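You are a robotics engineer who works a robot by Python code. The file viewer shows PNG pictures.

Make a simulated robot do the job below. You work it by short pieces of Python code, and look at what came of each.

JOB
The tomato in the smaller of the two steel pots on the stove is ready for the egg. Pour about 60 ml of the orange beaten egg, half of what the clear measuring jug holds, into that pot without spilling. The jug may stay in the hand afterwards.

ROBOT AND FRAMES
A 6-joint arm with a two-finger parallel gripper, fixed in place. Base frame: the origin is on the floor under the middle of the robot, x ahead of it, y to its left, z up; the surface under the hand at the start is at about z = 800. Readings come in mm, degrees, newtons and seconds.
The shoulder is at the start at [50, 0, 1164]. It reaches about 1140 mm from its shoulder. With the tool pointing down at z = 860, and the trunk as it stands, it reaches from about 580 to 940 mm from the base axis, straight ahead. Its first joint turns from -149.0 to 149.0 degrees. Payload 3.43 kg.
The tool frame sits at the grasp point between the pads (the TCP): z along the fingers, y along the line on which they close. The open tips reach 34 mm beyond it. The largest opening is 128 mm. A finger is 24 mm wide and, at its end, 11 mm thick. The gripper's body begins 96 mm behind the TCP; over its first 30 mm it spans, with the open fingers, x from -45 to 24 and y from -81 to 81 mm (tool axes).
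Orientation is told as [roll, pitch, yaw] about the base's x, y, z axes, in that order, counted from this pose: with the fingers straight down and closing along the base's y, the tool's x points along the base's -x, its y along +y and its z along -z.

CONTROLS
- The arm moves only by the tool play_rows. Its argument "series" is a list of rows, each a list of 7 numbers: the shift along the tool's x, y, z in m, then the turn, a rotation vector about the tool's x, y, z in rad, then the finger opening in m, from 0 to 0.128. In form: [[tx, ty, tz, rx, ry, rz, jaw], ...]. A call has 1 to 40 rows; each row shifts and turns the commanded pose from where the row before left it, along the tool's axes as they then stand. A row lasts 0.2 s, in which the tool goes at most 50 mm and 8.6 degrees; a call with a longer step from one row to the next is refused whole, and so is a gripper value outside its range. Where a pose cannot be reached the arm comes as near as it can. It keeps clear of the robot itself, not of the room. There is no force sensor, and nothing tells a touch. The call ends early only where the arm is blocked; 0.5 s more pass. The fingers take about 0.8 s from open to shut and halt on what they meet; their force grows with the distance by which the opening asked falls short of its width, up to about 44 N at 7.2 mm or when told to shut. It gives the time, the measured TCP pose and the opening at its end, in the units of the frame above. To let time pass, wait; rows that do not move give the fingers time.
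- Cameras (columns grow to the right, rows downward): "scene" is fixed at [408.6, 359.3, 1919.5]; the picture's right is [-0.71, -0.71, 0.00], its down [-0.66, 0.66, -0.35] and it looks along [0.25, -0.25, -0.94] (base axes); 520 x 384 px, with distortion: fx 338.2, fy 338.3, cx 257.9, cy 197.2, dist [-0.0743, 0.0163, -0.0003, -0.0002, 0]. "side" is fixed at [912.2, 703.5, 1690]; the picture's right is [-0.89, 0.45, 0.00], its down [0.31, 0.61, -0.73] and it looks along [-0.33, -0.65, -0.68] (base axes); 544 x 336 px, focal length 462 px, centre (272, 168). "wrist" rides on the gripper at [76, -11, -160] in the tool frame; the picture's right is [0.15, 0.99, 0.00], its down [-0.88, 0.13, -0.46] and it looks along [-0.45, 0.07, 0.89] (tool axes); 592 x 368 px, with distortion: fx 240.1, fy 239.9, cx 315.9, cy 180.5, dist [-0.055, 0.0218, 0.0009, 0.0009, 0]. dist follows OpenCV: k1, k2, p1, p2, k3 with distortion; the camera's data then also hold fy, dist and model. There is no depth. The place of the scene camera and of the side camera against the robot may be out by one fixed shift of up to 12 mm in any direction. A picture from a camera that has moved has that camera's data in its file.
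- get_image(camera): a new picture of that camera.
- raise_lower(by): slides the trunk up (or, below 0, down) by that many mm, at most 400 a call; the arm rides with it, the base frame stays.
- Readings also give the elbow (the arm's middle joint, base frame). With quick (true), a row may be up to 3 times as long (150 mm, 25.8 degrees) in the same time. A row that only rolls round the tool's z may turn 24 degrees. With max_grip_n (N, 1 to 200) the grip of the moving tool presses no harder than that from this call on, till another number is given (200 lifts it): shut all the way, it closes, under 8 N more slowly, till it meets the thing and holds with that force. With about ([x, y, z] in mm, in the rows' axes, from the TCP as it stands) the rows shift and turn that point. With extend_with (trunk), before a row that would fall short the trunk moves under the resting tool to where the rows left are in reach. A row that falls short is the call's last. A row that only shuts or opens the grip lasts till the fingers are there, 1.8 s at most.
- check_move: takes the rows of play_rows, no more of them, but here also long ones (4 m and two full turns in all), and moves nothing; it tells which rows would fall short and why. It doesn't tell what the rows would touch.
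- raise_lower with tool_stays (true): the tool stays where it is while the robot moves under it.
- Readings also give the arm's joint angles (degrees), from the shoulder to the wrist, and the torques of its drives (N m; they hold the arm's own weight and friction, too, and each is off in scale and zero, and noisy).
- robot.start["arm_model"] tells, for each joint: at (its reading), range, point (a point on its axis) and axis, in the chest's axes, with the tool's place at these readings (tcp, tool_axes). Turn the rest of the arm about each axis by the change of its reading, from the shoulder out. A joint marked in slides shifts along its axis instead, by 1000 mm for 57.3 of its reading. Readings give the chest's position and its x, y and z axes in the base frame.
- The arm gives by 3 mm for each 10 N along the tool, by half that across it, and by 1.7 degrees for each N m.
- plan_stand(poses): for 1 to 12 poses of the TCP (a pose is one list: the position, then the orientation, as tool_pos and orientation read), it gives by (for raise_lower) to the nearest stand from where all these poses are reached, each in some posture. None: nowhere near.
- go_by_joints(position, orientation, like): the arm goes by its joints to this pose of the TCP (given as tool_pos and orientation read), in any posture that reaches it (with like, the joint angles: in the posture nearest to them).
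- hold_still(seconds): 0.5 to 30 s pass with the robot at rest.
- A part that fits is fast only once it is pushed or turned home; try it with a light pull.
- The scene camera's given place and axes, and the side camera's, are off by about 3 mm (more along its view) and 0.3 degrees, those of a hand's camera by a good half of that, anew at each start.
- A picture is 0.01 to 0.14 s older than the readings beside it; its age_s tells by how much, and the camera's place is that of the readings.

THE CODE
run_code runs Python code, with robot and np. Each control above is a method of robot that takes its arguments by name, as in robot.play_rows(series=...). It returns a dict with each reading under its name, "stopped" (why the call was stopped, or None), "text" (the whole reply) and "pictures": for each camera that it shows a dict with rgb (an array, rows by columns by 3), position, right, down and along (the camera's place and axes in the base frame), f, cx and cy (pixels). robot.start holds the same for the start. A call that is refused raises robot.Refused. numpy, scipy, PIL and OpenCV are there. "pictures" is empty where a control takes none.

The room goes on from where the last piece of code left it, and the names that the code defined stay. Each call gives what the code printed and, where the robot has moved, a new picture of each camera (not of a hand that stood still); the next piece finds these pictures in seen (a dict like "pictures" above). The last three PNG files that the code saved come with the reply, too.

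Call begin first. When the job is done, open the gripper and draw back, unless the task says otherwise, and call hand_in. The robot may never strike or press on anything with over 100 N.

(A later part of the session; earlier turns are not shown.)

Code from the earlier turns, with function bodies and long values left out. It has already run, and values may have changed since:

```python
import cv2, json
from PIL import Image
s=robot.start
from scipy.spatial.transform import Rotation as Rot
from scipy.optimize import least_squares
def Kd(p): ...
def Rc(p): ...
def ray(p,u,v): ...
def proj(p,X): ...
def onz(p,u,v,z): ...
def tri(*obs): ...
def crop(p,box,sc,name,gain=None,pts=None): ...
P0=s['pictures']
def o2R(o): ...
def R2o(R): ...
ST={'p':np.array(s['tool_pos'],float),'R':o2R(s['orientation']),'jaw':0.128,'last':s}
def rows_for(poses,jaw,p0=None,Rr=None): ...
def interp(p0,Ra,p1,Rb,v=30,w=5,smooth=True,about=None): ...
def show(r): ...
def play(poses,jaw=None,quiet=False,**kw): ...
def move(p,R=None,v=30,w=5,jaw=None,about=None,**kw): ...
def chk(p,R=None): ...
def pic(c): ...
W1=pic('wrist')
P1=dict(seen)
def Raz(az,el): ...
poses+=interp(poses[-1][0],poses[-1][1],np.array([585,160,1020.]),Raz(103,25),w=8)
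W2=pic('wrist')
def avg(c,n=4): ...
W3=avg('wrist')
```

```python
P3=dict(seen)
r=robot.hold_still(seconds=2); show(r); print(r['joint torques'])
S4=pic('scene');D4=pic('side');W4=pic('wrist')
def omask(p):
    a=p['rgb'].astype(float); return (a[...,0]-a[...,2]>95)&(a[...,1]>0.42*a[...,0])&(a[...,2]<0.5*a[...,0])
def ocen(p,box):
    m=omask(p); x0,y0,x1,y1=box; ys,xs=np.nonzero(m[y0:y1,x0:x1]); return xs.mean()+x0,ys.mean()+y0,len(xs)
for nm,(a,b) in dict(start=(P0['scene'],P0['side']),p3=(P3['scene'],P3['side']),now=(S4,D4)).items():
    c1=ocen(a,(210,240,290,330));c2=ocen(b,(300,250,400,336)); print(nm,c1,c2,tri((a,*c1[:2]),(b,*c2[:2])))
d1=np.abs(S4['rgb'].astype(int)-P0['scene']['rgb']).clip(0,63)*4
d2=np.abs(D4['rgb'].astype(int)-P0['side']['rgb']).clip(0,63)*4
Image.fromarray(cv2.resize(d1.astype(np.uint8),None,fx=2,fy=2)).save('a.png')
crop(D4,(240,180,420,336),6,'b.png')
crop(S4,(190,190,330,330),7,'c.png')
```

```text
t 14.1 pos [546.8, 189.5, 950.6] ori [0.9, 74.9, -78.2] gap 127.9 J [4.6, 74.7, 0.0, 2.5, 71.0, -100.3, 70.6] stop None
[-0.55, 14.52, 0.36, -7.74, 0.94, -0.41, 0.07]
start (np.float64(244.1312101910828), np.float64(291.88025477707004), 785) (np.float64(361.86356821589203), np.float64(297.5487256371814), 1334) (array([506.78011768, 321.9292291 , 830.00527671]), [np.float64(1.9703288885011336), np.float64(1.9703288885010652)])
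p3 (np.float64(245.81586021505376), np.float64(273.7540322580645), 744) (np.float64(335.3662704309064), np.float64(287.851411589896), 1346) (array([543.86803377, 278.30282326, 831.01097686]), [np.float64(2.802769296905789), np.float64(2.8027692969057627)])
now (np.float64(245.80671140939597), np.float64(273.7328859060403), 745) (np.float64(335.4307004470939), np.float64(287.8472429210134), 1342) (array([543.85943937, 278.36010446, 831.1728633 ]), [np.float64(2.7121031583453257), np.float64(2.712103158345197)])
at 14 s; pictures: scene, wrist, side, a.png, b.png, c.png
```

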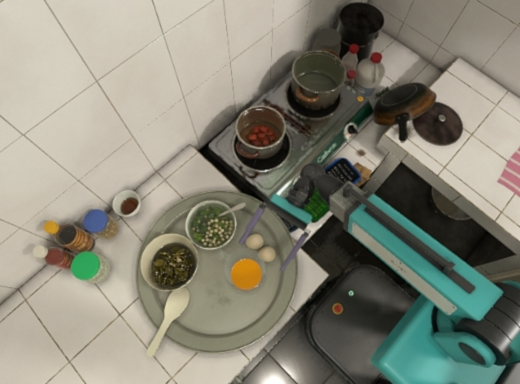

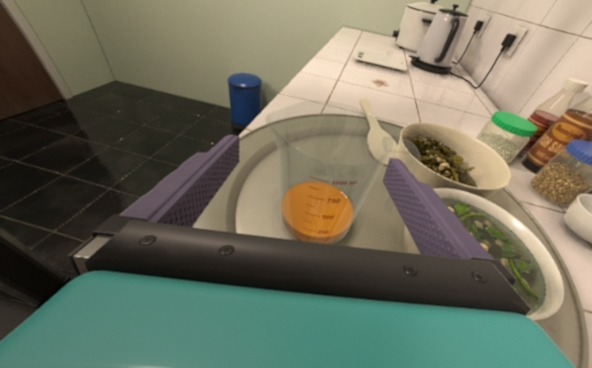

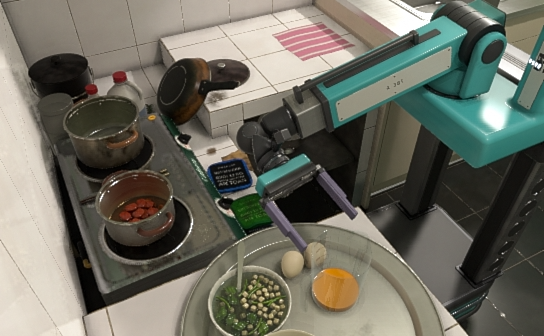

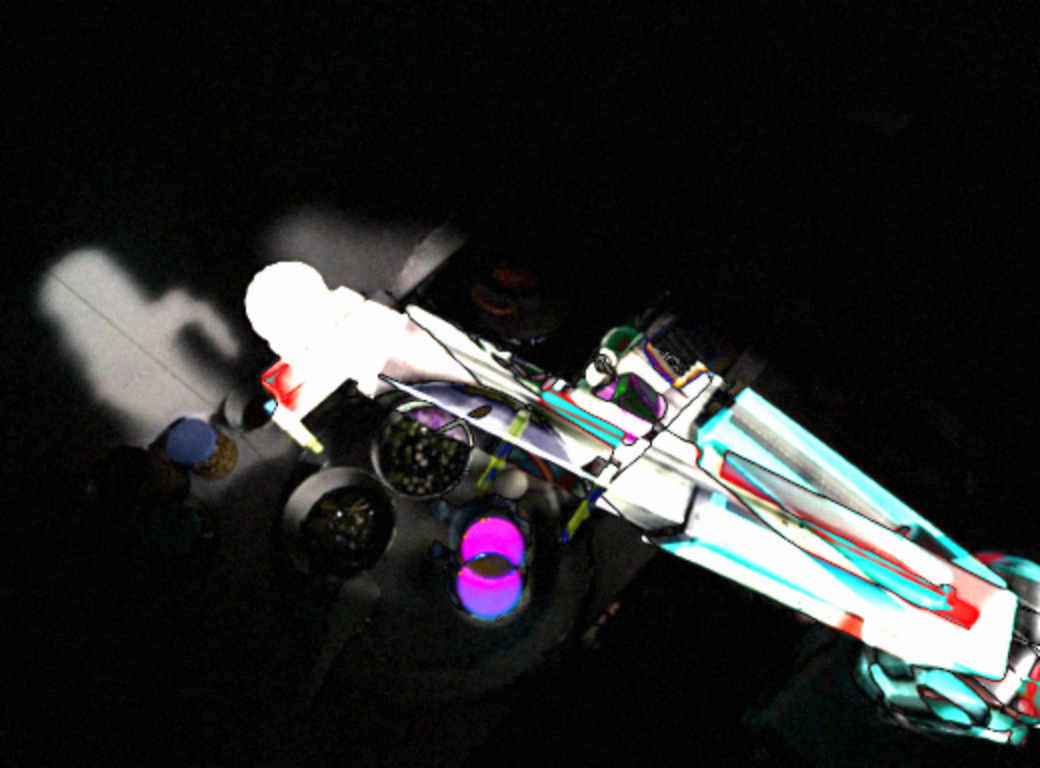

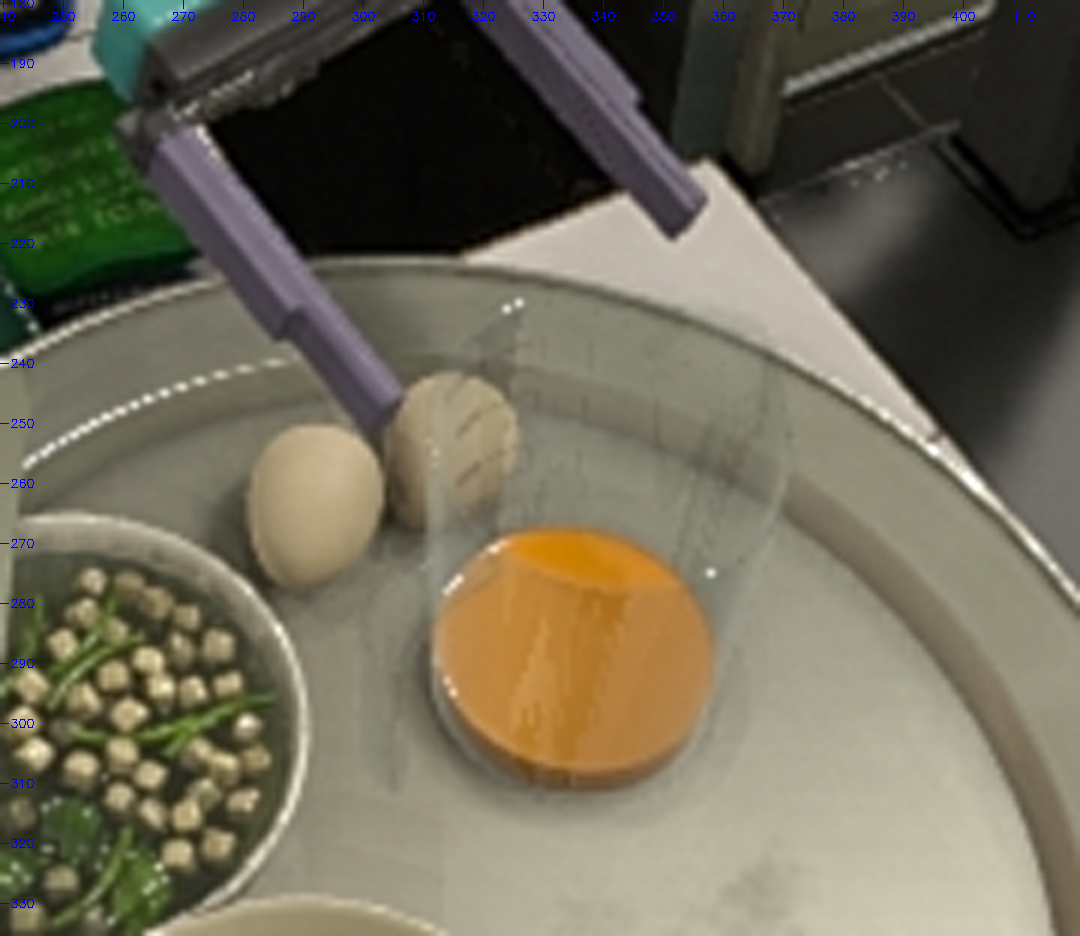

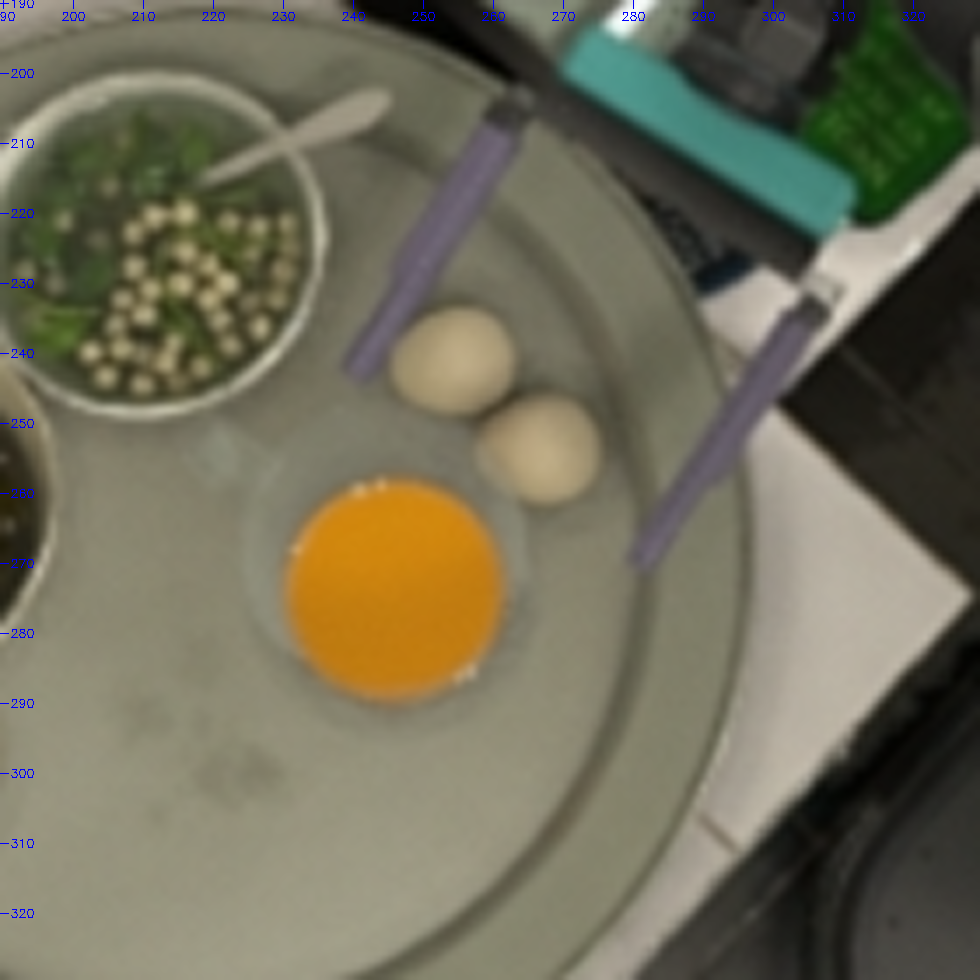

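```python
move([556,150,985],Raz(99,15),v=20)
move([605,150,1000],Raz(97,15),v=20)
W5=avg('wrist')
crop(W5,(210,70,410,240),7,'a.png',gain=(60,200))
move([620,230,1030],Raz(97,55),v=20)
W6=avg('wrist')
crop(W6,(170,20,400,230),6,'b.png',gain=(60,200))
```

```text
t 15.6 pos [554.8, 149.3, 986.2] ori [0.4, 74.8, -80.4] gap 127.9 J [8.9, 78.3, 0.0, 2.4, 71.0, -103.9, 73.4] stop None
t 17.0 pos [605.5, 149.9, 1000.2] ori [0.0, 74.8, -82.7] gap 127.9 J [8.4, 80.5, 0.0, 4.5, 72.0, -102.3, 76.5] stop None
t 20.0 pos [619.1, 229.8, 1031.5] ori [0.0, 34.7, -83.0] gap 127.9 J [-8.8, 96.6, 0.0, 4.4, 34.8, -94.4, 95.2] stop None
at 20 s; pictures: scene, wrist, side, a.png, b.png
```

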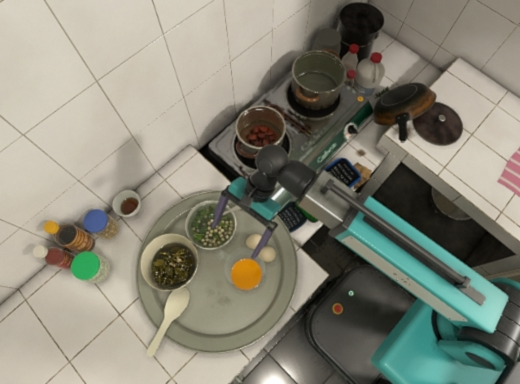

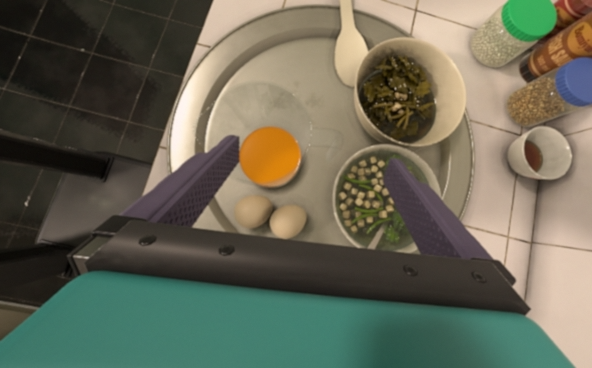

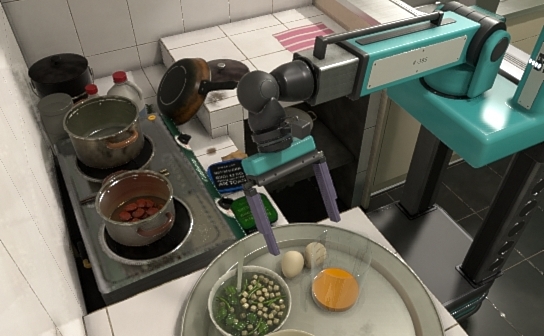

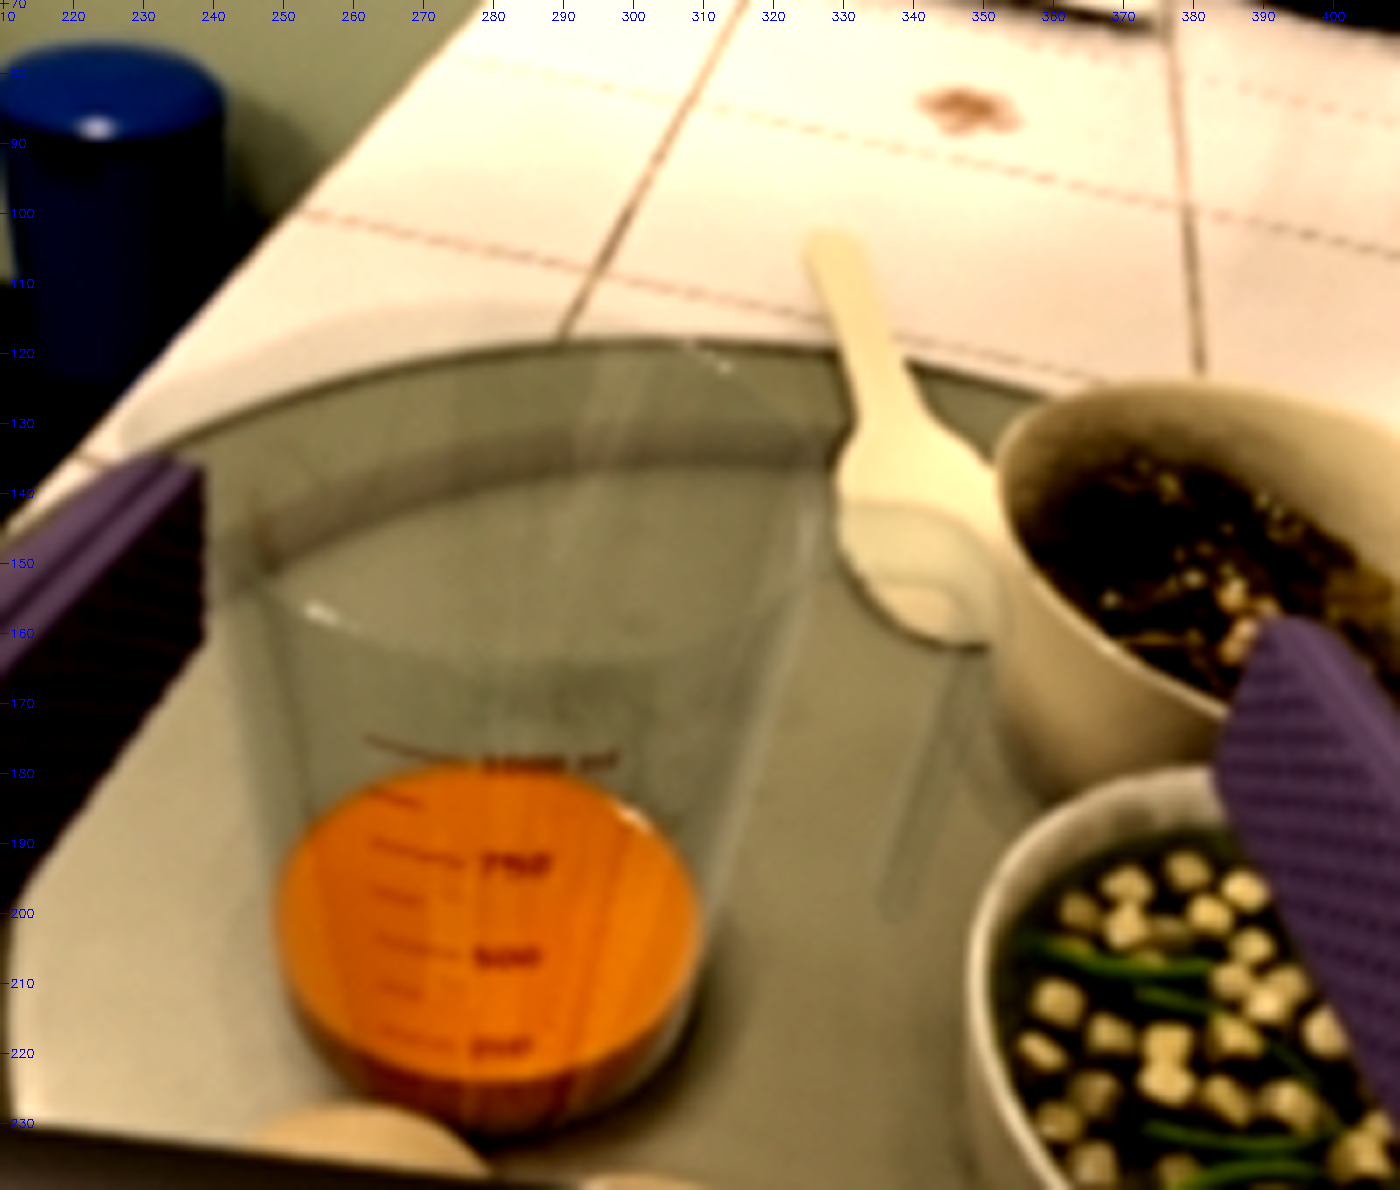

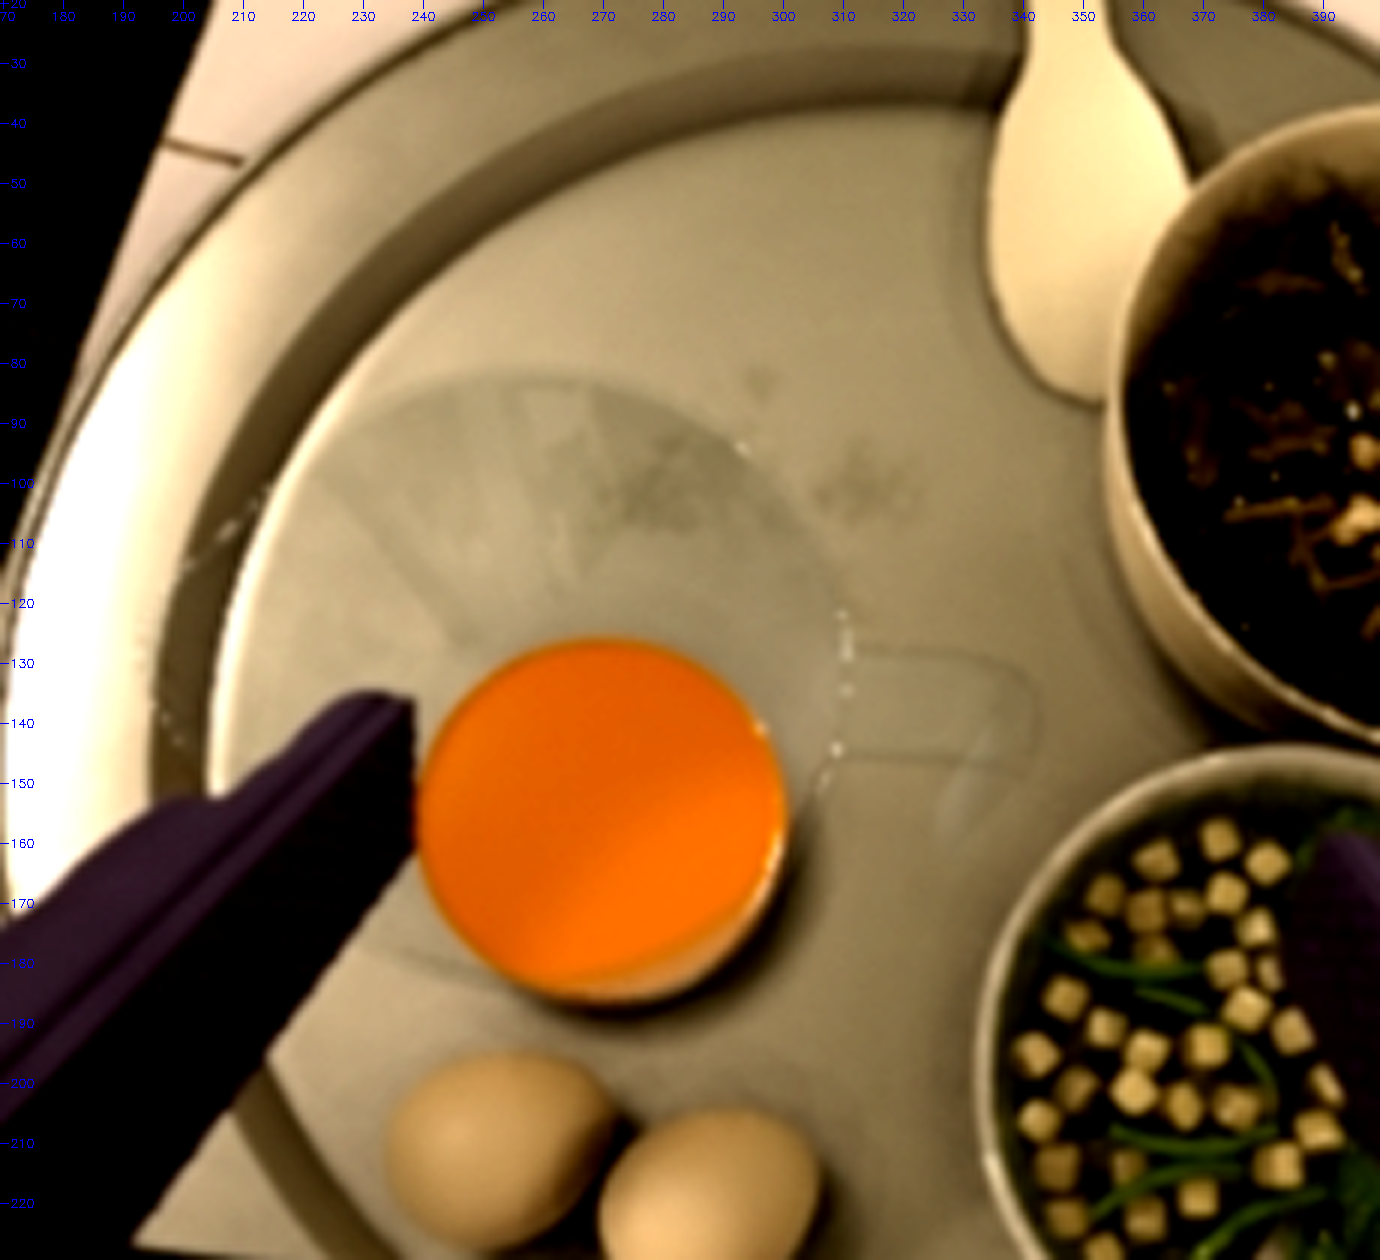

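```python
from scipy.spatial import ConvexHull
from scipy import ndimage as ndi
def chroma(p):
    a=p.get('f32',p['rgb']).astype(float); return a[...,0]-a[...,2]
def ocontour(p,seed,n=72,rmax=60):
    # radial sub-pixel edges of the orange blob
    a=p.get('f32',p['rgb']).astype(float); c=(a[...,0]-a[...,2])
    out=[]
    for t in np.linspace(0,2*np.pi,n,endpoint=False):
        rr=np.arange(5,rmax,0.25); u=seed[0]+rr*np.cos(t); v=seed[1]+rr*np.sin(t)
        f=ndi.map_coordinates(c,[v,u],order=1)
        g=ndi.gaussian_filter1d(f,2,order=1); i=np.argmin(g)
        out.append((u[i],v[i]))
    return np.array(out)
def hull_sd(P,q):
    h=ConvexHull(P); return (q@h.equations[:,:2].T+h.equations[:,2]).max(1)
T=np.linspace(0,2*np.pi,120,endpoint=False)
def circ(x,y,z,r): return np.c_[x+r*np.cos(T),y+r*np.sin(T),np.full(len(T),z)]
C3=ocontour(W3,(317,210),rmax=45);C5=ocontour(W5,(279,203),rmax=38);C6=ocontour(W6,(270,156),rmax=38)
C3=C3[C3[:,1]<228];C5=C5[C5[:,1]<222];C6=C6[C6[:,0]>243]
C1=ocontour(W1,(312,71),rmax=42);C2=ocontour(W2,(289,169),rmax=35)
rim={'6':[(230,86.5),(240,83),(256,81),(270,82.5),(280,86),(293,94),(302,105),(310,122),(311,134),(309,144),(232,176.5),(250,183)],
'5':[(270,113),(283,112.5),(298,115),(313,122),(322,130),(255,157),(265,161),(280,164),(295,164),(310,162)],
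'3':[(310,101),(325,100.5),(345,104),(360,110),(299,149),(320,159),(350,164.5),(370,163)]}
def res(x):
    cx,cy,zl,rl,zb,zr,rr,ox,oy=x; o=[]
    for p,C in ((W3,C3),(W5,C5),(W6,C6)):
        o.append(hull_sd(proj(p,np.r_[circ(cx,cy,zl,rl),circ(cx,cy,zb,rl-1)]),C))
    for p,C in ((W1,C1),(W2,C2)):
        o.append(hull_sd(proj(p,np.r_[circ(ox,oy,zl,rl),circ(ox,oy,zb,rl-1)]),C))
    for p,k in ((W3,'3'),(W5,'5'),(W6,'6')):
        o.append(hull_sd(proj(p,circ(cx,cy,zr,rr)),np.array(rim[k])))
    return np.concatenate(o)
f=least_squares(res,[546,275,832,50,817,955,58,510,318],loss='soft_l1',f_scale=0.5);print(f.x.round(1),np.median(abs(f.fun)))
print('handle bottom',tri((W5,336,200),(W6,327.5,157)))
print('handle top near corner',tri((W5,348,155),(W6,337,148)))
print('handle bottom (old pose)',tri((W2,341,169),(W1,317,135)))
for uv in [(311,127),(330,128.5),(311,145.5),(335,147.5),(342.5,139)]:
    print(uv,onz(W6,*uv,f.x[5]-8).round(1))
for uv in [(200,113),(195,135),(195,124)]:print('spout',onz(W6,*uv,f.x[5]).round(1))
```

```text
[548.  274.8 823.1  48.4 819.3 945.2  59.2 513.3 317.6] 0.26339301612030397
handle bottom (array([639.58240311, 295.01311413, 828.64677239]), [np.float64(0.13716276543344078), np.float64(0.13716276543341188)])
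handle top near corner (array([638.64702257, 282.23163779, 930.97602233]), [np.float64(1.5818145598143347), np.float64(1.5818145598140614)])
handle bottom (old pose) (array([606.85185626, 338.73592971, 836.50150227]), [np.float64(2.8651836345660433), np.float64(2.8651836345661574)])
(311, 127) [604.3 296.8 937.2]
(330, 128.5) [626.2 301.  937.2]
(311, 145.5) [609.8 275.3 937.2]
(335, 147.5) [637.2 280.3 937.2]
(342.5, 139) [643.4 292.6 937.2]
spout [481.7 277.  945.2]
spout [484.4 251.5 945.2]
spout [480.5 263.5 945.2]
at 20 s; pictures: none, as the robot has not moved
```

```python
JC=np.array([548,274.8]); HA=np.radians(10.3)
eh=np.array([np.cos(HA),np.sin(HA),0]); el_=np.array([-np.sin(HA),np.cos(HA),0]); ez=np.array([0,0,1.])
def JP(r,l,z): return np.r_[JC,0]+r*eh+l*el_+z*ez
pts=[]
for z in np.arange(835,930,4):
    for l in (-11,11): pts.append(JP(93,l,z))
for r_ in np.arange(60,90,3):
    for l in (-11,11): pts.append(JP(r_,l,938))
pts=np.r_[np.array(pts),circ(*JC,945,59.2)[::3]]
def flat(p,box,sc,name,pts=None,k=6):
    g=p['f32'].mean(2); g=128+k*(ndi.gaussian_filter(g,0.5)-ndi.median_filter(g,15))
    q=dict(p); q['rgb']=np.repeat(np.clip(g,0,255).astype(np.uint8)[...,None],3,2); crop(q,box,sc,name,pts=pts)
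flat(W5,(300,125,380,215),12,'a.png',proj(W5,pts))
flat(W6,(290,110,370,180),12,'b.png',proj(W6,pts))
def fitcirc(obs,x0):
    def rs(x): return np.concatenate([hull_sd(proj(p,circ(*x)),np.array(q,float)) for p,q in obs])
    f=least_squares(rs,x0); return f.x.round(1),abs(f.fun).max().round(2)
W0=P0['wrist']
print('tofu',fitcirc([(W0,[(240.5,82),(290,30),(340,85),(292,135.5)]),(W6,[(332,197),(385,143.5),(345,162)]),(W5,[(348,208),(380,179)])],[735,245,860,75]))
print('pickle',fitcirc([(W0,[(340,102),(400,44),(447.5,92),(388,154.5)]),(W6,[(353.5,92),(400,37),(400,143.5),(466,100)]),(W5,[(352,140),(378,124)])],[720,410,880,80]))
print('spoon',tri((W0,210.5,52),(P1['side'],241,240)),tri((W0,266,86),(W6,383,226)))
crop(P0['side'],(70,140,220,270),7,'c.png')
```

```text
tofu (array([737.1, 248.3, 868.5,  82.1]), np.float64(1.14))
pickle (array([738.4, 421.7, 873.4,  90.2]), np.float64(1.76))
spoon (array([701.80935966, 144.92822816, 934.73148454]), [np.float64(0.48668833115104043), np.float64(0.48668833115113863)]) (array([742.59106887, 207.31148641, 855.97045044]), [np.float64(1.447476818508916), np.float64(1.4474768185090172)])
at 20 s; pictures: a.png, b.png, c.png
```

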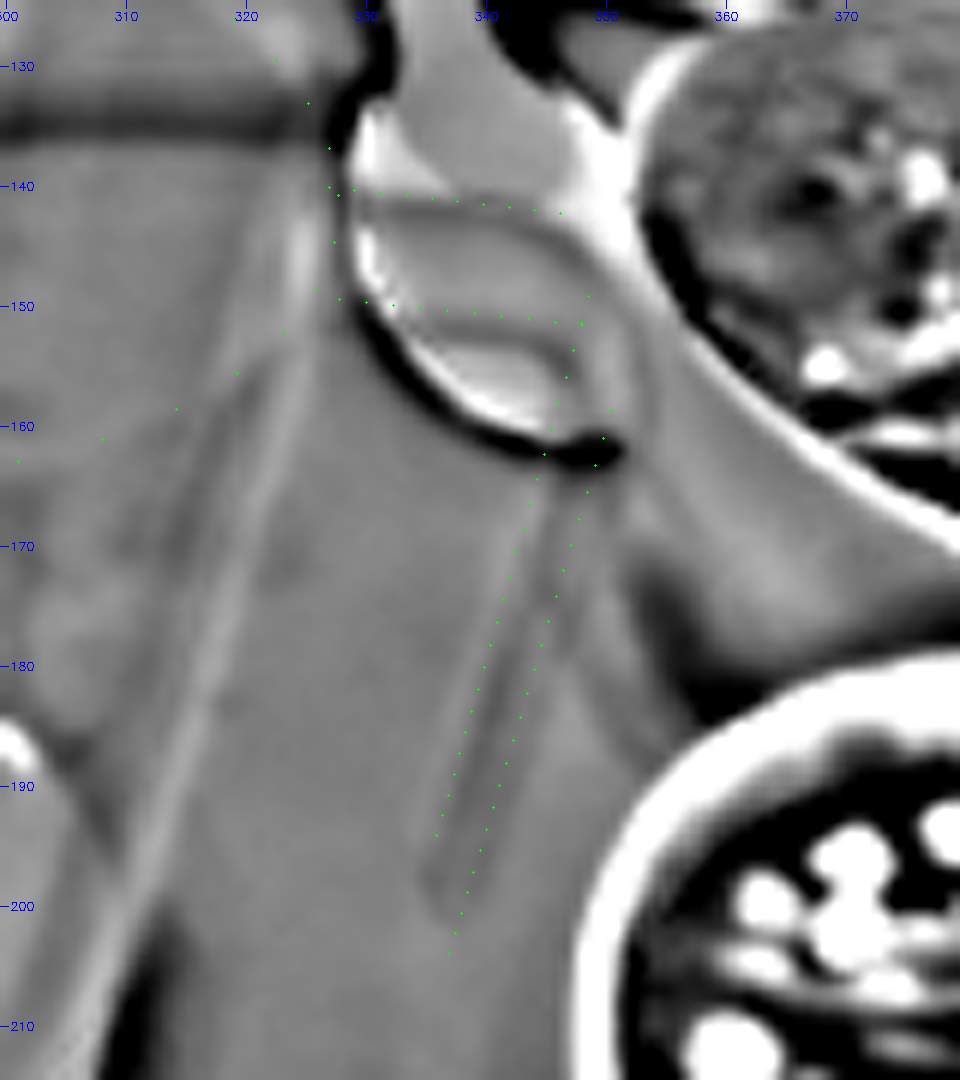

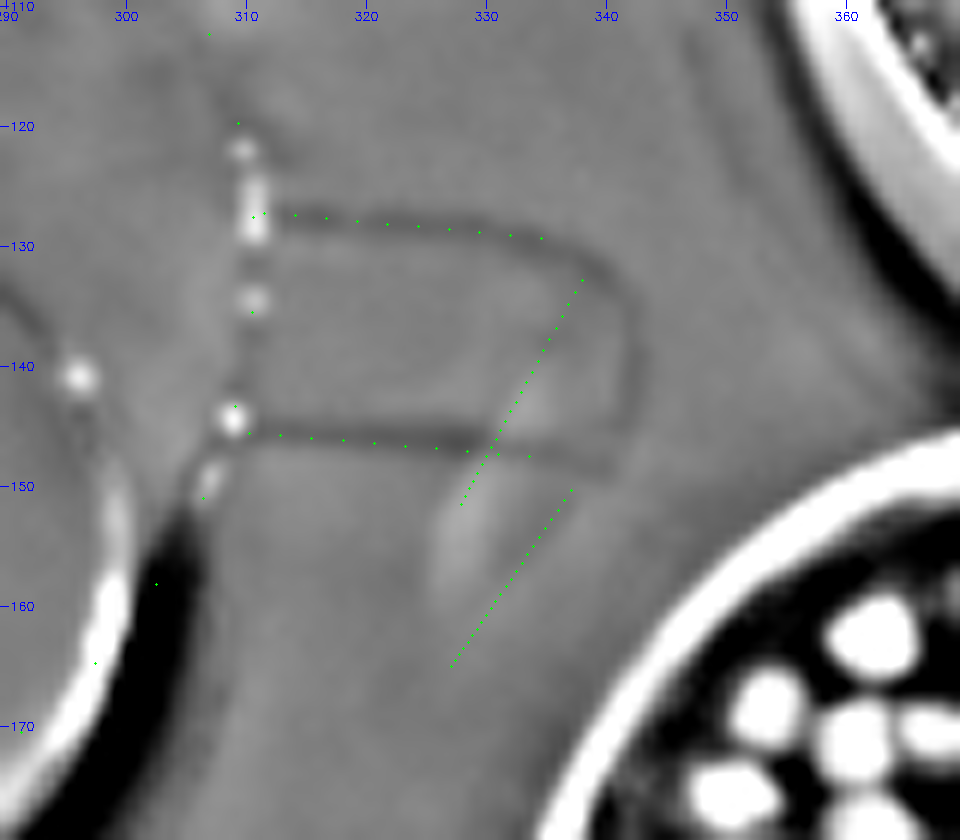

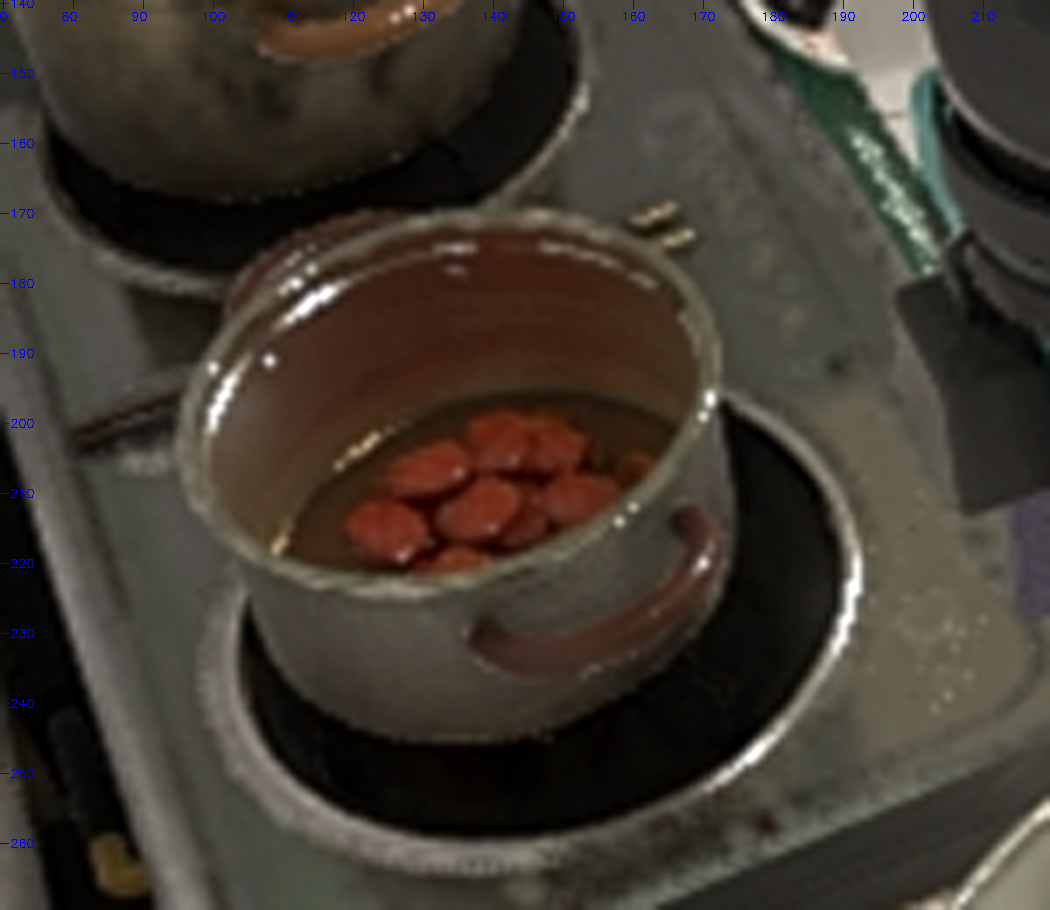

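```python
move([680,120,1090],Raz(60,55),v=30,w=6)
move([800,-100,1060],Raz(0,60),v=30,w=6)
W7=avg('wrist',2)
crop(W7,(190,20,430,240),5,'a.png')
move([790,-200,1080],Raz(0,45),v=30,w=6)
W8=avg('wrist',2)
crop(W8,(120,40,400,240),5,'b.png')
```

```text
t 22.2 pos [679.5, 120.0, 1090.6] ori [-0.1, 34.9, -119.8] gap 127.9 J [0.3, 102.9, 0.0, 3.1, 30.0, -84.8, 121.6] stop None
t 25.9 pos [799.3, -100.4, 1061.0] ori [-0.1, 29.9, 179.9] gap 127.9 J [9.1, 99.9, 0.0, 7.1, 4.8, -70.4, 170.6] stop None
t 27.6 pos [789.4, -200.1, 1081.6] ori [0.1, 45.0, -179.7] gap 127.9 J [19.6, 98.6, 0.0, 5.0, 16.5, -56.5, 156.4] stop None
at 28 s; pictures: scene, wrist, side, a.png, b.png
```

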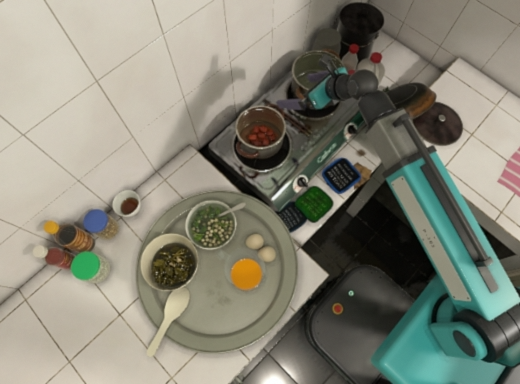

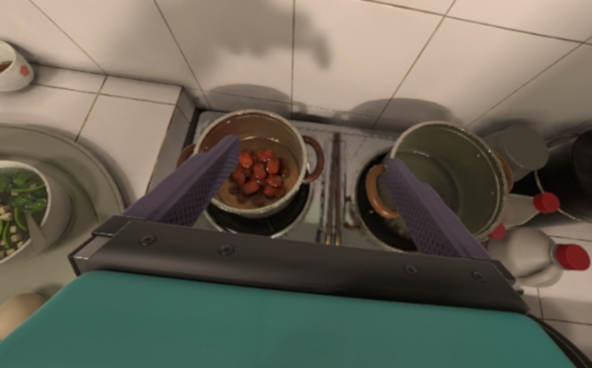

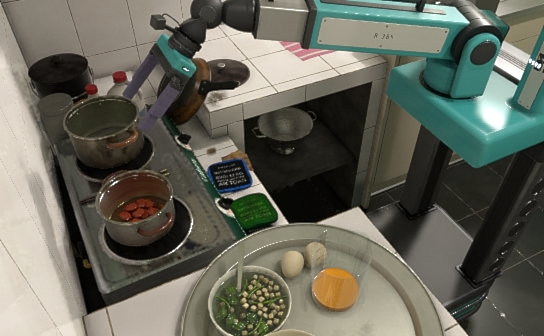

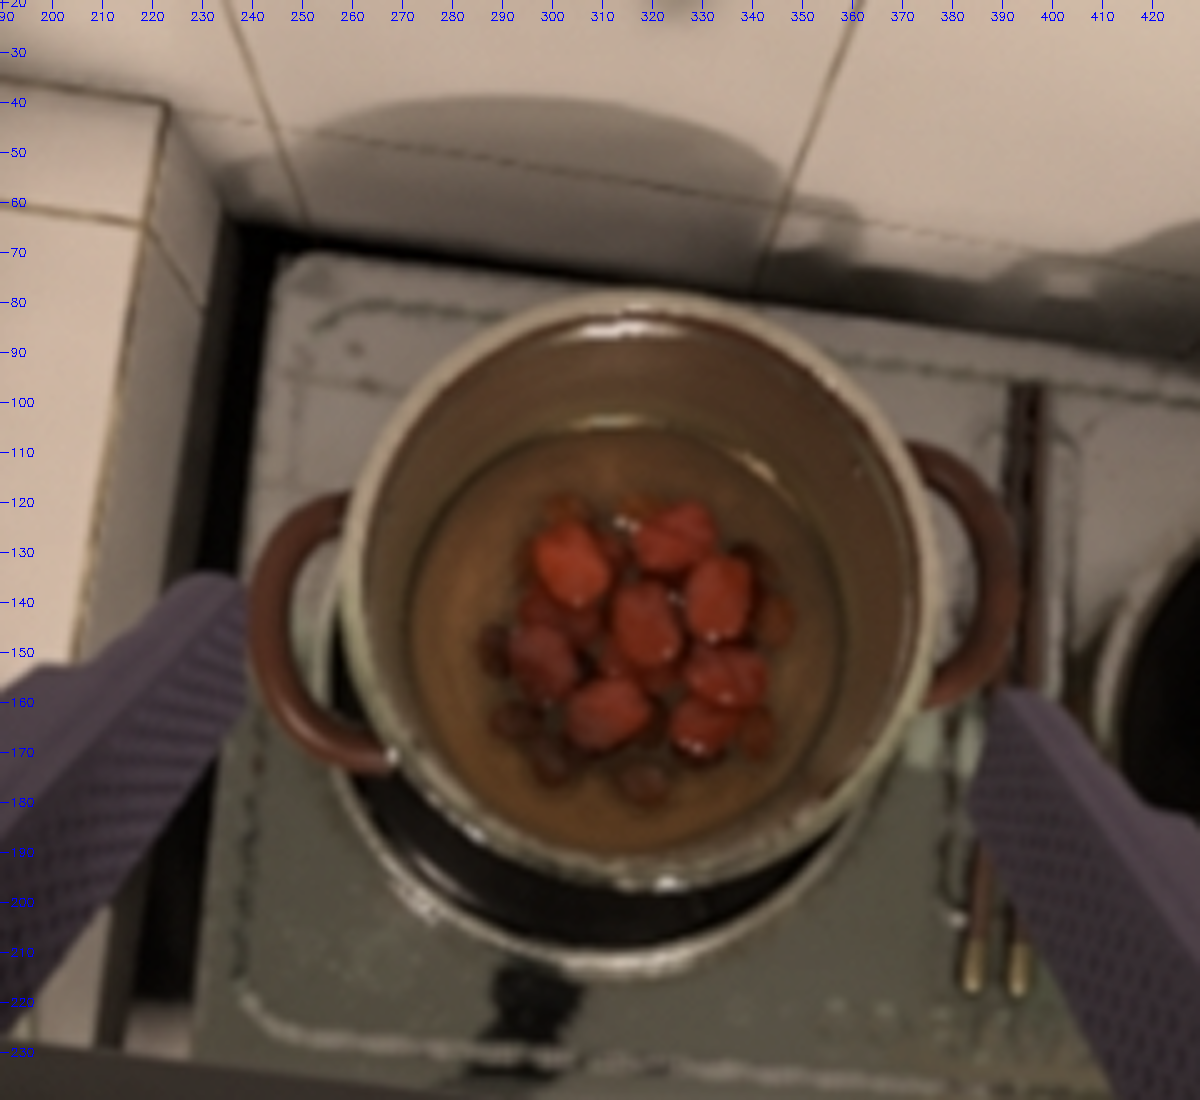

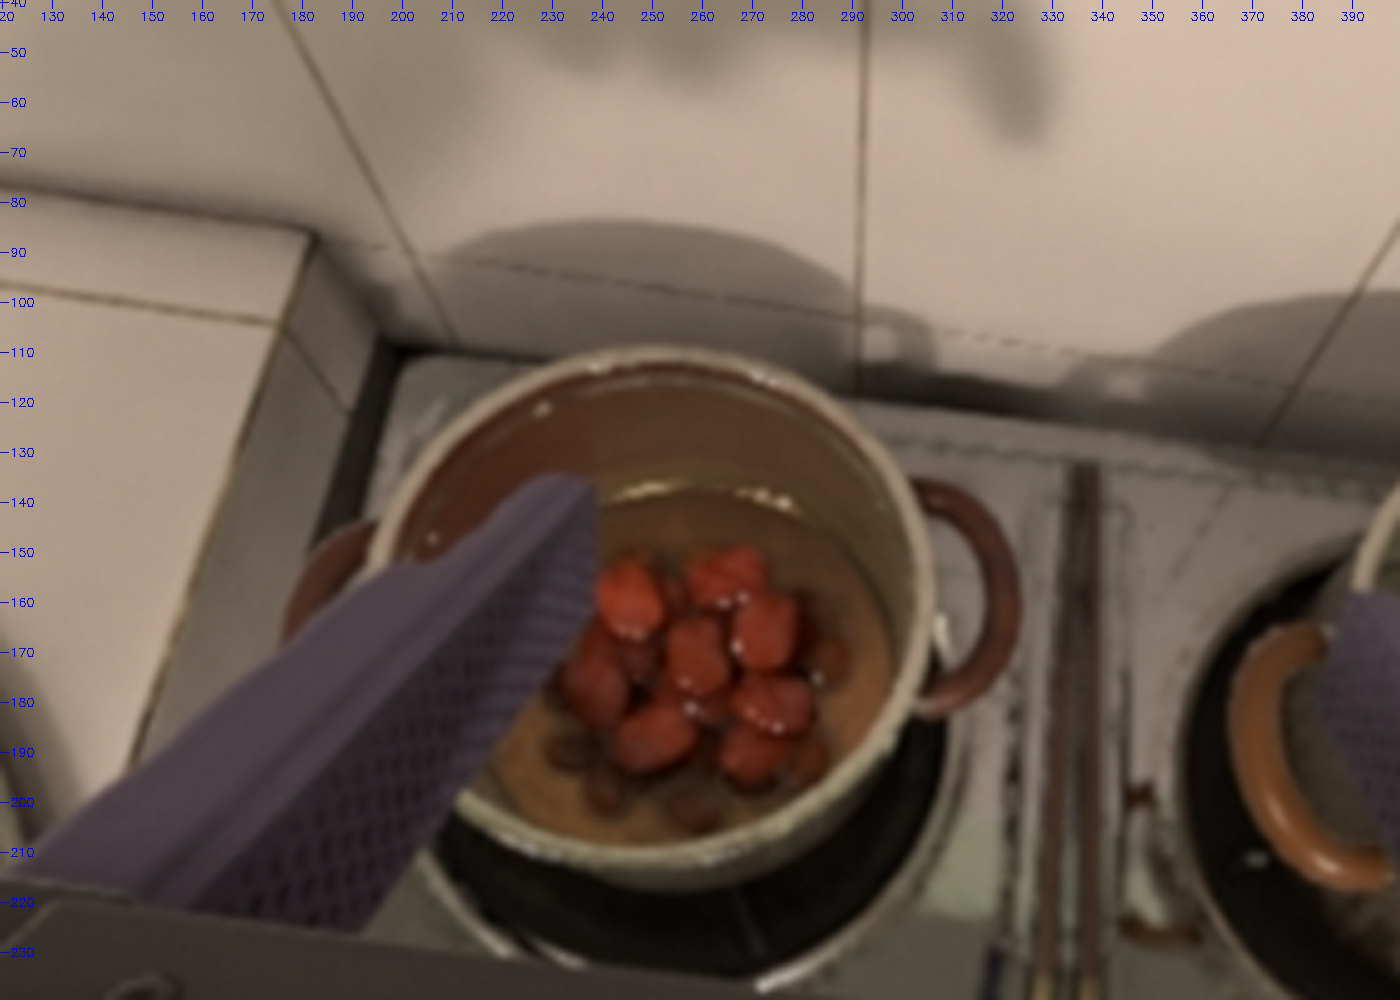

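```python
pot=fitcirc([(W7,[(257.5,139),(318,77),(378,137),(322,197.5),(274,95),(362,96),(362,179),(278,182)]),
 (W8,[(252,108.5),(306.5,160),(250,213),(194,148),(212,122),(290,123),(292,196)]),
 (W0,[(18,112),(50,84),(130,150),(102,183),(50,168)])],[862,-107,900,85]);print('pot',pot)
big=fitcirc([(W8,[(437,120),(391,157),(507,190),(480,238)]),(P0['side'],[(63,124),(110,95),(139,112),(92,139.5)]),(P0['scene'],[(292,70),(318,50),(346,72),(320,92.5)])],[880,-430,930,95]);print('big',big)
print('big handle',tri((W8,366,187),(P0['side'],124,145)))
print('wall',tri((W7,222.5,40.5),(W8,182.5,85.5),(W0,215,208)))
print('broth',fitcirc([(W7,[(271.5,146),(313,104),(359,148)]),(W8,[(262,137),(298,170)]),(W0,[(73,105),(95,150)])],[862,-107,820,77]))
AM=s['arm_model']
def fk(q):
    p=np.array(AM['tcp'],float);R=np.array(AM['tool_axes'],float).T
    for i in range(6,-1,-1):
        d=q[i]-AM['at'][i];a=np.array(AM['axis'][i],float)
        if np.linalg.norm(a)<.1: continue
        a/=np.linalg.norm(a)
        if AM['slides'][i]: p=p+a*d*1000/57.3
        else:
            Q=Rot.from_rotvec(a*np.radians(d)).as_matrix();c=np.array(AM['point'][i]);p=c+Q@(p-c);R=Q@R
    return p,R
def ik(p,R,q0,zc=1164.1):
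    idx=[0,1,3,4,5,6];q=np.array(q0,float)
    def rs(x):
        q[idx]=x;a,A=fk(q);return np.r_[a+[1.8,.5,zc]-p,200*Rot.from_matrix(A.T@R).as_rotvec()]
    f=least_squares(rs,q[idx].copy());q[idx]=f.x;return q.round(1)
print(ik(ST['p'],ST['R'],ST['last']['joint angles']))
# jug frame: x to spout, y lateral, z up ; origin on axis at rim height
EL=46;GZ=888
Rg=Raz(100.3,EL);pg=JP(94,0,GZ)-4*Rg[:,2]
RJ0=np.array([-eh,-el_,ez]).T;pJ0=JP(0,0,945)
RTJ=Rg.T@RJ0;pTJ=Rg.T@(pJ0-pg)
LIP=np.array([68.,0,0])
def jugR(az,th): return Rot.from_euler('ZY',[az,th],degrees=True).as_matrix()
def toolpose(lip,az,th):
    RJ=jugR(az,th);R=RJ@RTJ.T;pJ=np.array(lip,float)-RJ@LIP
    return pJ-R@pTJ,R
q=ik(pg,Rg,[-8.8,96.6,0,4.4,34.8,-94.4,95.2]);print('grasp',pg,q)
for az in (160,135,120,105,90,75):
    qq=[0,90,0,6,45,-50,110]
    for th in (0,30,50,60,70,80,85):
        p,R=toolpose([862,-107,940],az,th);qq=ik(p,R,qq);print(az,th,p.round(0),qq)
```

```text
pot (array([ 868.6, -109.1,  894.7,   88.2]), np.float64(2.1))
big (array([ 869.2, -412.5,  931.7,   96.5]), np.float64(2.49))
big handle (array([ 840.86831878, -287.58930986,  916.58432717]), [np.float64(2.2050179709532998), np.float64(2.205017970953456)])
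wall (array([1047.67744337,   87.09205746,  799.118793  ]), [np.float64(1.0759159256244095), np.float64(1.2233550499916679), np.float64(0.19212617170695223)])
broth (array([ 869.3, -110.2,  811. ,   77.7]), np.float64(1.31))
[ 19.6  98.5   0.    4.9  16.5 -56.3 156.6]
grasp [640.98201939 288.87355231 890.8773592 ] [-11.   81.3   0.    6.8  44.4 -83.3  84.4]
160 0 [1013. -165.  886.] [ 19.9  84.    0.   25.5  44.2 -85.6  85.9]
160 30 [1018. -167.  974.] [ 19.8  87.6   0.   20.5  48.8 -67.2  66.3]
160 50 [ 998. -159. 1029.] [ 19.8  88.5   0.   16.5  57.1 -55.6  49. ]
160 60 [ 981. -153. 1053.] [ 19.8  88.3   0.   14.5  63.8 -50.6  37.9]
160 70 [ 961. -146. 1074.] [ 19.8  87.7   0.   12.5  72.5 -46.6  24.7]
160 80 [ 938. -137. 1090.] [ 19.8  86.5   0.   10.7  83.3 -44.2   9.3]
160 85 [ 925. -133. 1097.] [ 19.8  85.7   0.    9.8  89.3 -43.8   1. ]
135 0 [ 975. -224.  886.] [ 23.3  83.4   0.   20.6  43.3 -70.2 101.3]
135 30 [ 978. -227.  974.] [ 21.1  87.4   0.   15.9  39.4 -50.3  86. ]
135 50 [ 963. -212. 1029.] [ 18.9  88.4   0.   12.3  40.9 -35.5  72.6]
135 60 [ 950. -199. 1053.] [ 17.6  88.2   0.   10.5  44.9 -27.9  62.8]
135 70 [ 935. -184. 1074.] [ 16.2  87.5   0.    8.7  54.2 -20.5  47.5]
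135 80 [ 918. -167. 1090.] [ 14.8  86.2   0.    7.1  76.2 -14.6  19.4]
135 85 [ 908. -157. 1097.] [ 14.1  85.3   0.    6.4  94.4 -13.2  -1.9]
120 0 [ 941. -249.  886.] [ 24.3  82.9   0.   17.1  40.4 -60.6 112.3]
120 30 [ 943. -253.  974.] [ 20.6  87.2   0.   13.1  27.7 -41.5 103.8]
120 50 [ 932. -234. 1029.] [ 17.   88.3   0.   10.1  16.8 -27.1 101.2]
120 60 [ 924. -219. 1053.] [ 14.9  88.1   0.    8.6   8.5 -19.4 102.7]
120 70 [ 913. -200. 1074.] [ 12.7  87.3   0.    7.2  -7.2 -11.7 111.6]
120 80 [ 900. -179. 1090.] [ 10.5  86.    0.    6.  -57.3  -5.9 154.8]
120 85 [ 894. -167. 1097.] [   9.4   85.1    0.     5.5 -100.9   -6.6  194.8]
105 0 [ 901. -264.  886.] [ 24.3  82.3   0.   13.6  34.5 -51.  126.2]
105 30 [ 903. -269.  974.] [ 19.   87.    0.   10.4   8.9 -36.  128.9]
105 50 [ 897. -248. 1029.] [ 14.1  88.2   0.    8.3 -18.3 -27.2 141. ]
105 60 [ 892. -231. 1053.] [ 11.4  88.    0.    7.4 -37.3 -24.4 152.3]
105 70 [ 887. -210. 1074.] [  8.6  87.3   0.    6.6 -59.3 -23.4 166.6]
105 80 [ 880. -186. 1090.] [  5.8  86.    0.    5.9 -81.5 -24.9 181. ]
105 85 [ 877. -173. 1097.] [  4.5  85.2   0.    5.6 -91.7 -26.4 187.1]
90 0 [ 859. -269.  886.] [ 22.9  81.7   0.   10.2  23.6 -42.5 145.2]
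90 30 [ 859. -274.  974.] [ 16.3  86.8   0.    8.3 -14.5 -36.8 158.9]
90 50 [ 859. -253. 1029.] [ 10.5  88.1   0.    7.3 -43.6 -37.1 171.3]
90 60 [ 859. -235. 1053.] [  7.4  88.    0.    7.  -57.9 -38.7 176.9]
90 70 [ 859. -213. 1074.] [  4.3  87.3   0.    6.8 -71.3 -41.1 181.6]
90 80 [ 859. -188. 1090.] [  1.3  86.1   0.    6.8 -83.7 -44.1 185.2]
90 85 [ 859. -175. 1097.] [-1.000e-01  8.530e+01  0.000e+00  6.800e+00 -8.950e+01 -4.580e+01
  1.865e+02]
75 0 [ 817. -263.  886.] [ 20.   81.    0.    7.3   5.8 -37.2 171.8]
75 30 [ 816. -268.  974.] [ 12.6  86.7   0.    6.8 -33.7 -44.5 185.4]
75 50 [ 822. -247. 1029.] [  6.4  88.1   0.    7.1 -55.7 -51.7 188.9]
75 60 [ 826. -230. 1053.] [  3.4  88.    0.    7.5 -65.6 -55.5 189.1]
75 70 [ 832. -209. 1074.] [  0.4  87.4   0.    7.9 -75.  -59.2 188.6]
75 80 [ 838. -185. 1090.] [ -2.3  86.3   0.    8.5 -83.8 -62.7 187.5]
75 85 [ 842. -172. 1097.] [ -3.6  85.6   0.    8.8 -88.1 -64.3 186.7]
at 28 s; pictures: none, as the robot has not moved
```

```python
np.set_printoptions(suppress=True,linewidth=200)
for zc in (1164,1020,950):
    print('zc',zc,'grasp',ik(pg,Rg,[-8.8,96.6,0,4.4,34.8,-94.4,95.2],zc))
    for az in (130,137):
        qq=[0,90,0,6,45,-50,110]
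        for th in (60,70,75,80,85):
            p,R=toolpose([866,-109,935],az,th);qq=ik(p,R,qq,zc);print('  ',az,th,qq)
P8=dict(seen)
print(onz(P8['scene'],372,360,1000),onz(P8['side'],478,166,950),tri((P8['scene'],372,360),(P8['side'],484,141)))
print('side counter',onz(P8['scene'],385,135,800),onz(P8['scene'],520,240,800),'counter corner',onz(P8['scene'],328,275,800))
print(ocen(P8['scene'],(210,240,290,330)),ocen(P8['side'],(300,250,400,336)))
```

```text
zc 1164 grasp [-11.   81.3   0.    6.8  44.4 -83.3  84.4]
   130 60 [ 16.9  87.7   0.   10.   36.7 -23.8  72.1]
   130 70 [ 15.2  87.    0.    8.4  43.4 -15.6  59.1]
   130 75 [ 14.4  86.4   0.    7.7  52.  -11.7  47.4]
   130 80 [13.6 85.7  0.   6.9 69.8 -8.5 26.3]
   130 85 [ 12.7  84.8   0.    6.3 102.9  -7.  -10. ]
   137 60 [ 17.9  87.8   0.   11.   48.2 -29.3  58.9]
   137 70 [ 16.7  87.1   0.    9.2  58.4 -22.3  42.9]
   137 75 [ 16.1  86.5   0.    8.4  67.1 -19.3  31.2]
   137 80 [ 15.4  85.8   0.    7.6  79.3 -17.   16. ]
   137 85 [ 14.8  84.9   0.    6.9  94.8 -15.9  -2.6]
zc 1020 grasp [-11.   94.3   0.    6.5  44.1 -92.6  93.5]
   130 60 [ 16.9  99.5   0.   10.6  25.6 -34.   84.7]
   130 70 [ 15.2  99.3   0.    8.9  25.  -26.   78.7]
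   130 75 [ 14.4  99.    0.    8.   25.6 -21.8  74.8]
   130 80 [ 13.6  98.5   0.    7.2  27.2 -17.6  69.9]
   130 85 [ 12.7  97.9   0.    6.5  30.9 -13.4  62.8]
   137 60 [ 17.9  99.3   0.   11.5  36.5 -37.9  72.9]
   137 70 [ 16.7  99.1   0.    9.7  39.8 -30.3  63.5]
   137 75 [ 16.1  98.8   0.    8.8  42.9 -26.5  57.3]
   137 80 [ 15.4  98.4   0.    7.9  47.7 -22.9  49.5]
   137 85 [ 14.8  97.8   0.    7.1  54.9 -19.5  39.2]
zc 950 grasp [-11.  100.6   0.    7.   44.4 -97.1  97.9]
   130 60 [ 16.9 105.    0.   11.4  22.5 -39.   88.5]
   130 70 [ 15.2 105.1   0.    9.7  20.9 -31.3  83.3]
   130 75 [ 14.4 104.9   0.    8.9  20.5 -27.2  80.4]
   130 80 [ 13.6 104.5   0.    8.   20.6 -23.1  76.9]
   130 85 [ 12.7 104.1   0.    7.2  21.5 -18.9  72.6]
   137 60 [ 17.9 104.7   0.   12.4  32.9 -42.3  77.6]
   137 70 [ 16.7 104.8   0.   10.5  34.5 -34.8  69.8]
   137 75 [ 16.1 104.6   0.    9.6  36.2 -31.   64.9]
   137 80 [ 15.4 104.3   0.    8.7  39.  -27.2  59.1]
   137 85 [ 14.8 103.8   0.    7.8  43.2 -23.5  51.7]
[ 142.03736021  220.06041266 1000.        ] [116.87914082 206.58425993 950.        ] (array([ 159.75762509,  226.70339314, 1056.54395481]), [np.float64(2.3324576926152516), np.float64(2.332457692615341)])
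side counter [ 543.17515664 -466.42854689  800.        ] [ -58.11128598 -478.64527574  800.        ] counter corner [352.43008709  90.9427767  800.        ]
(np.float64(245.80671140939597), np.float64(273.7328859060403), 745) (np.float64(335.36127596439167), np.float64(287.8686943620178), 1348)
at 28 s; pictures: none, as the robot has not moved
```

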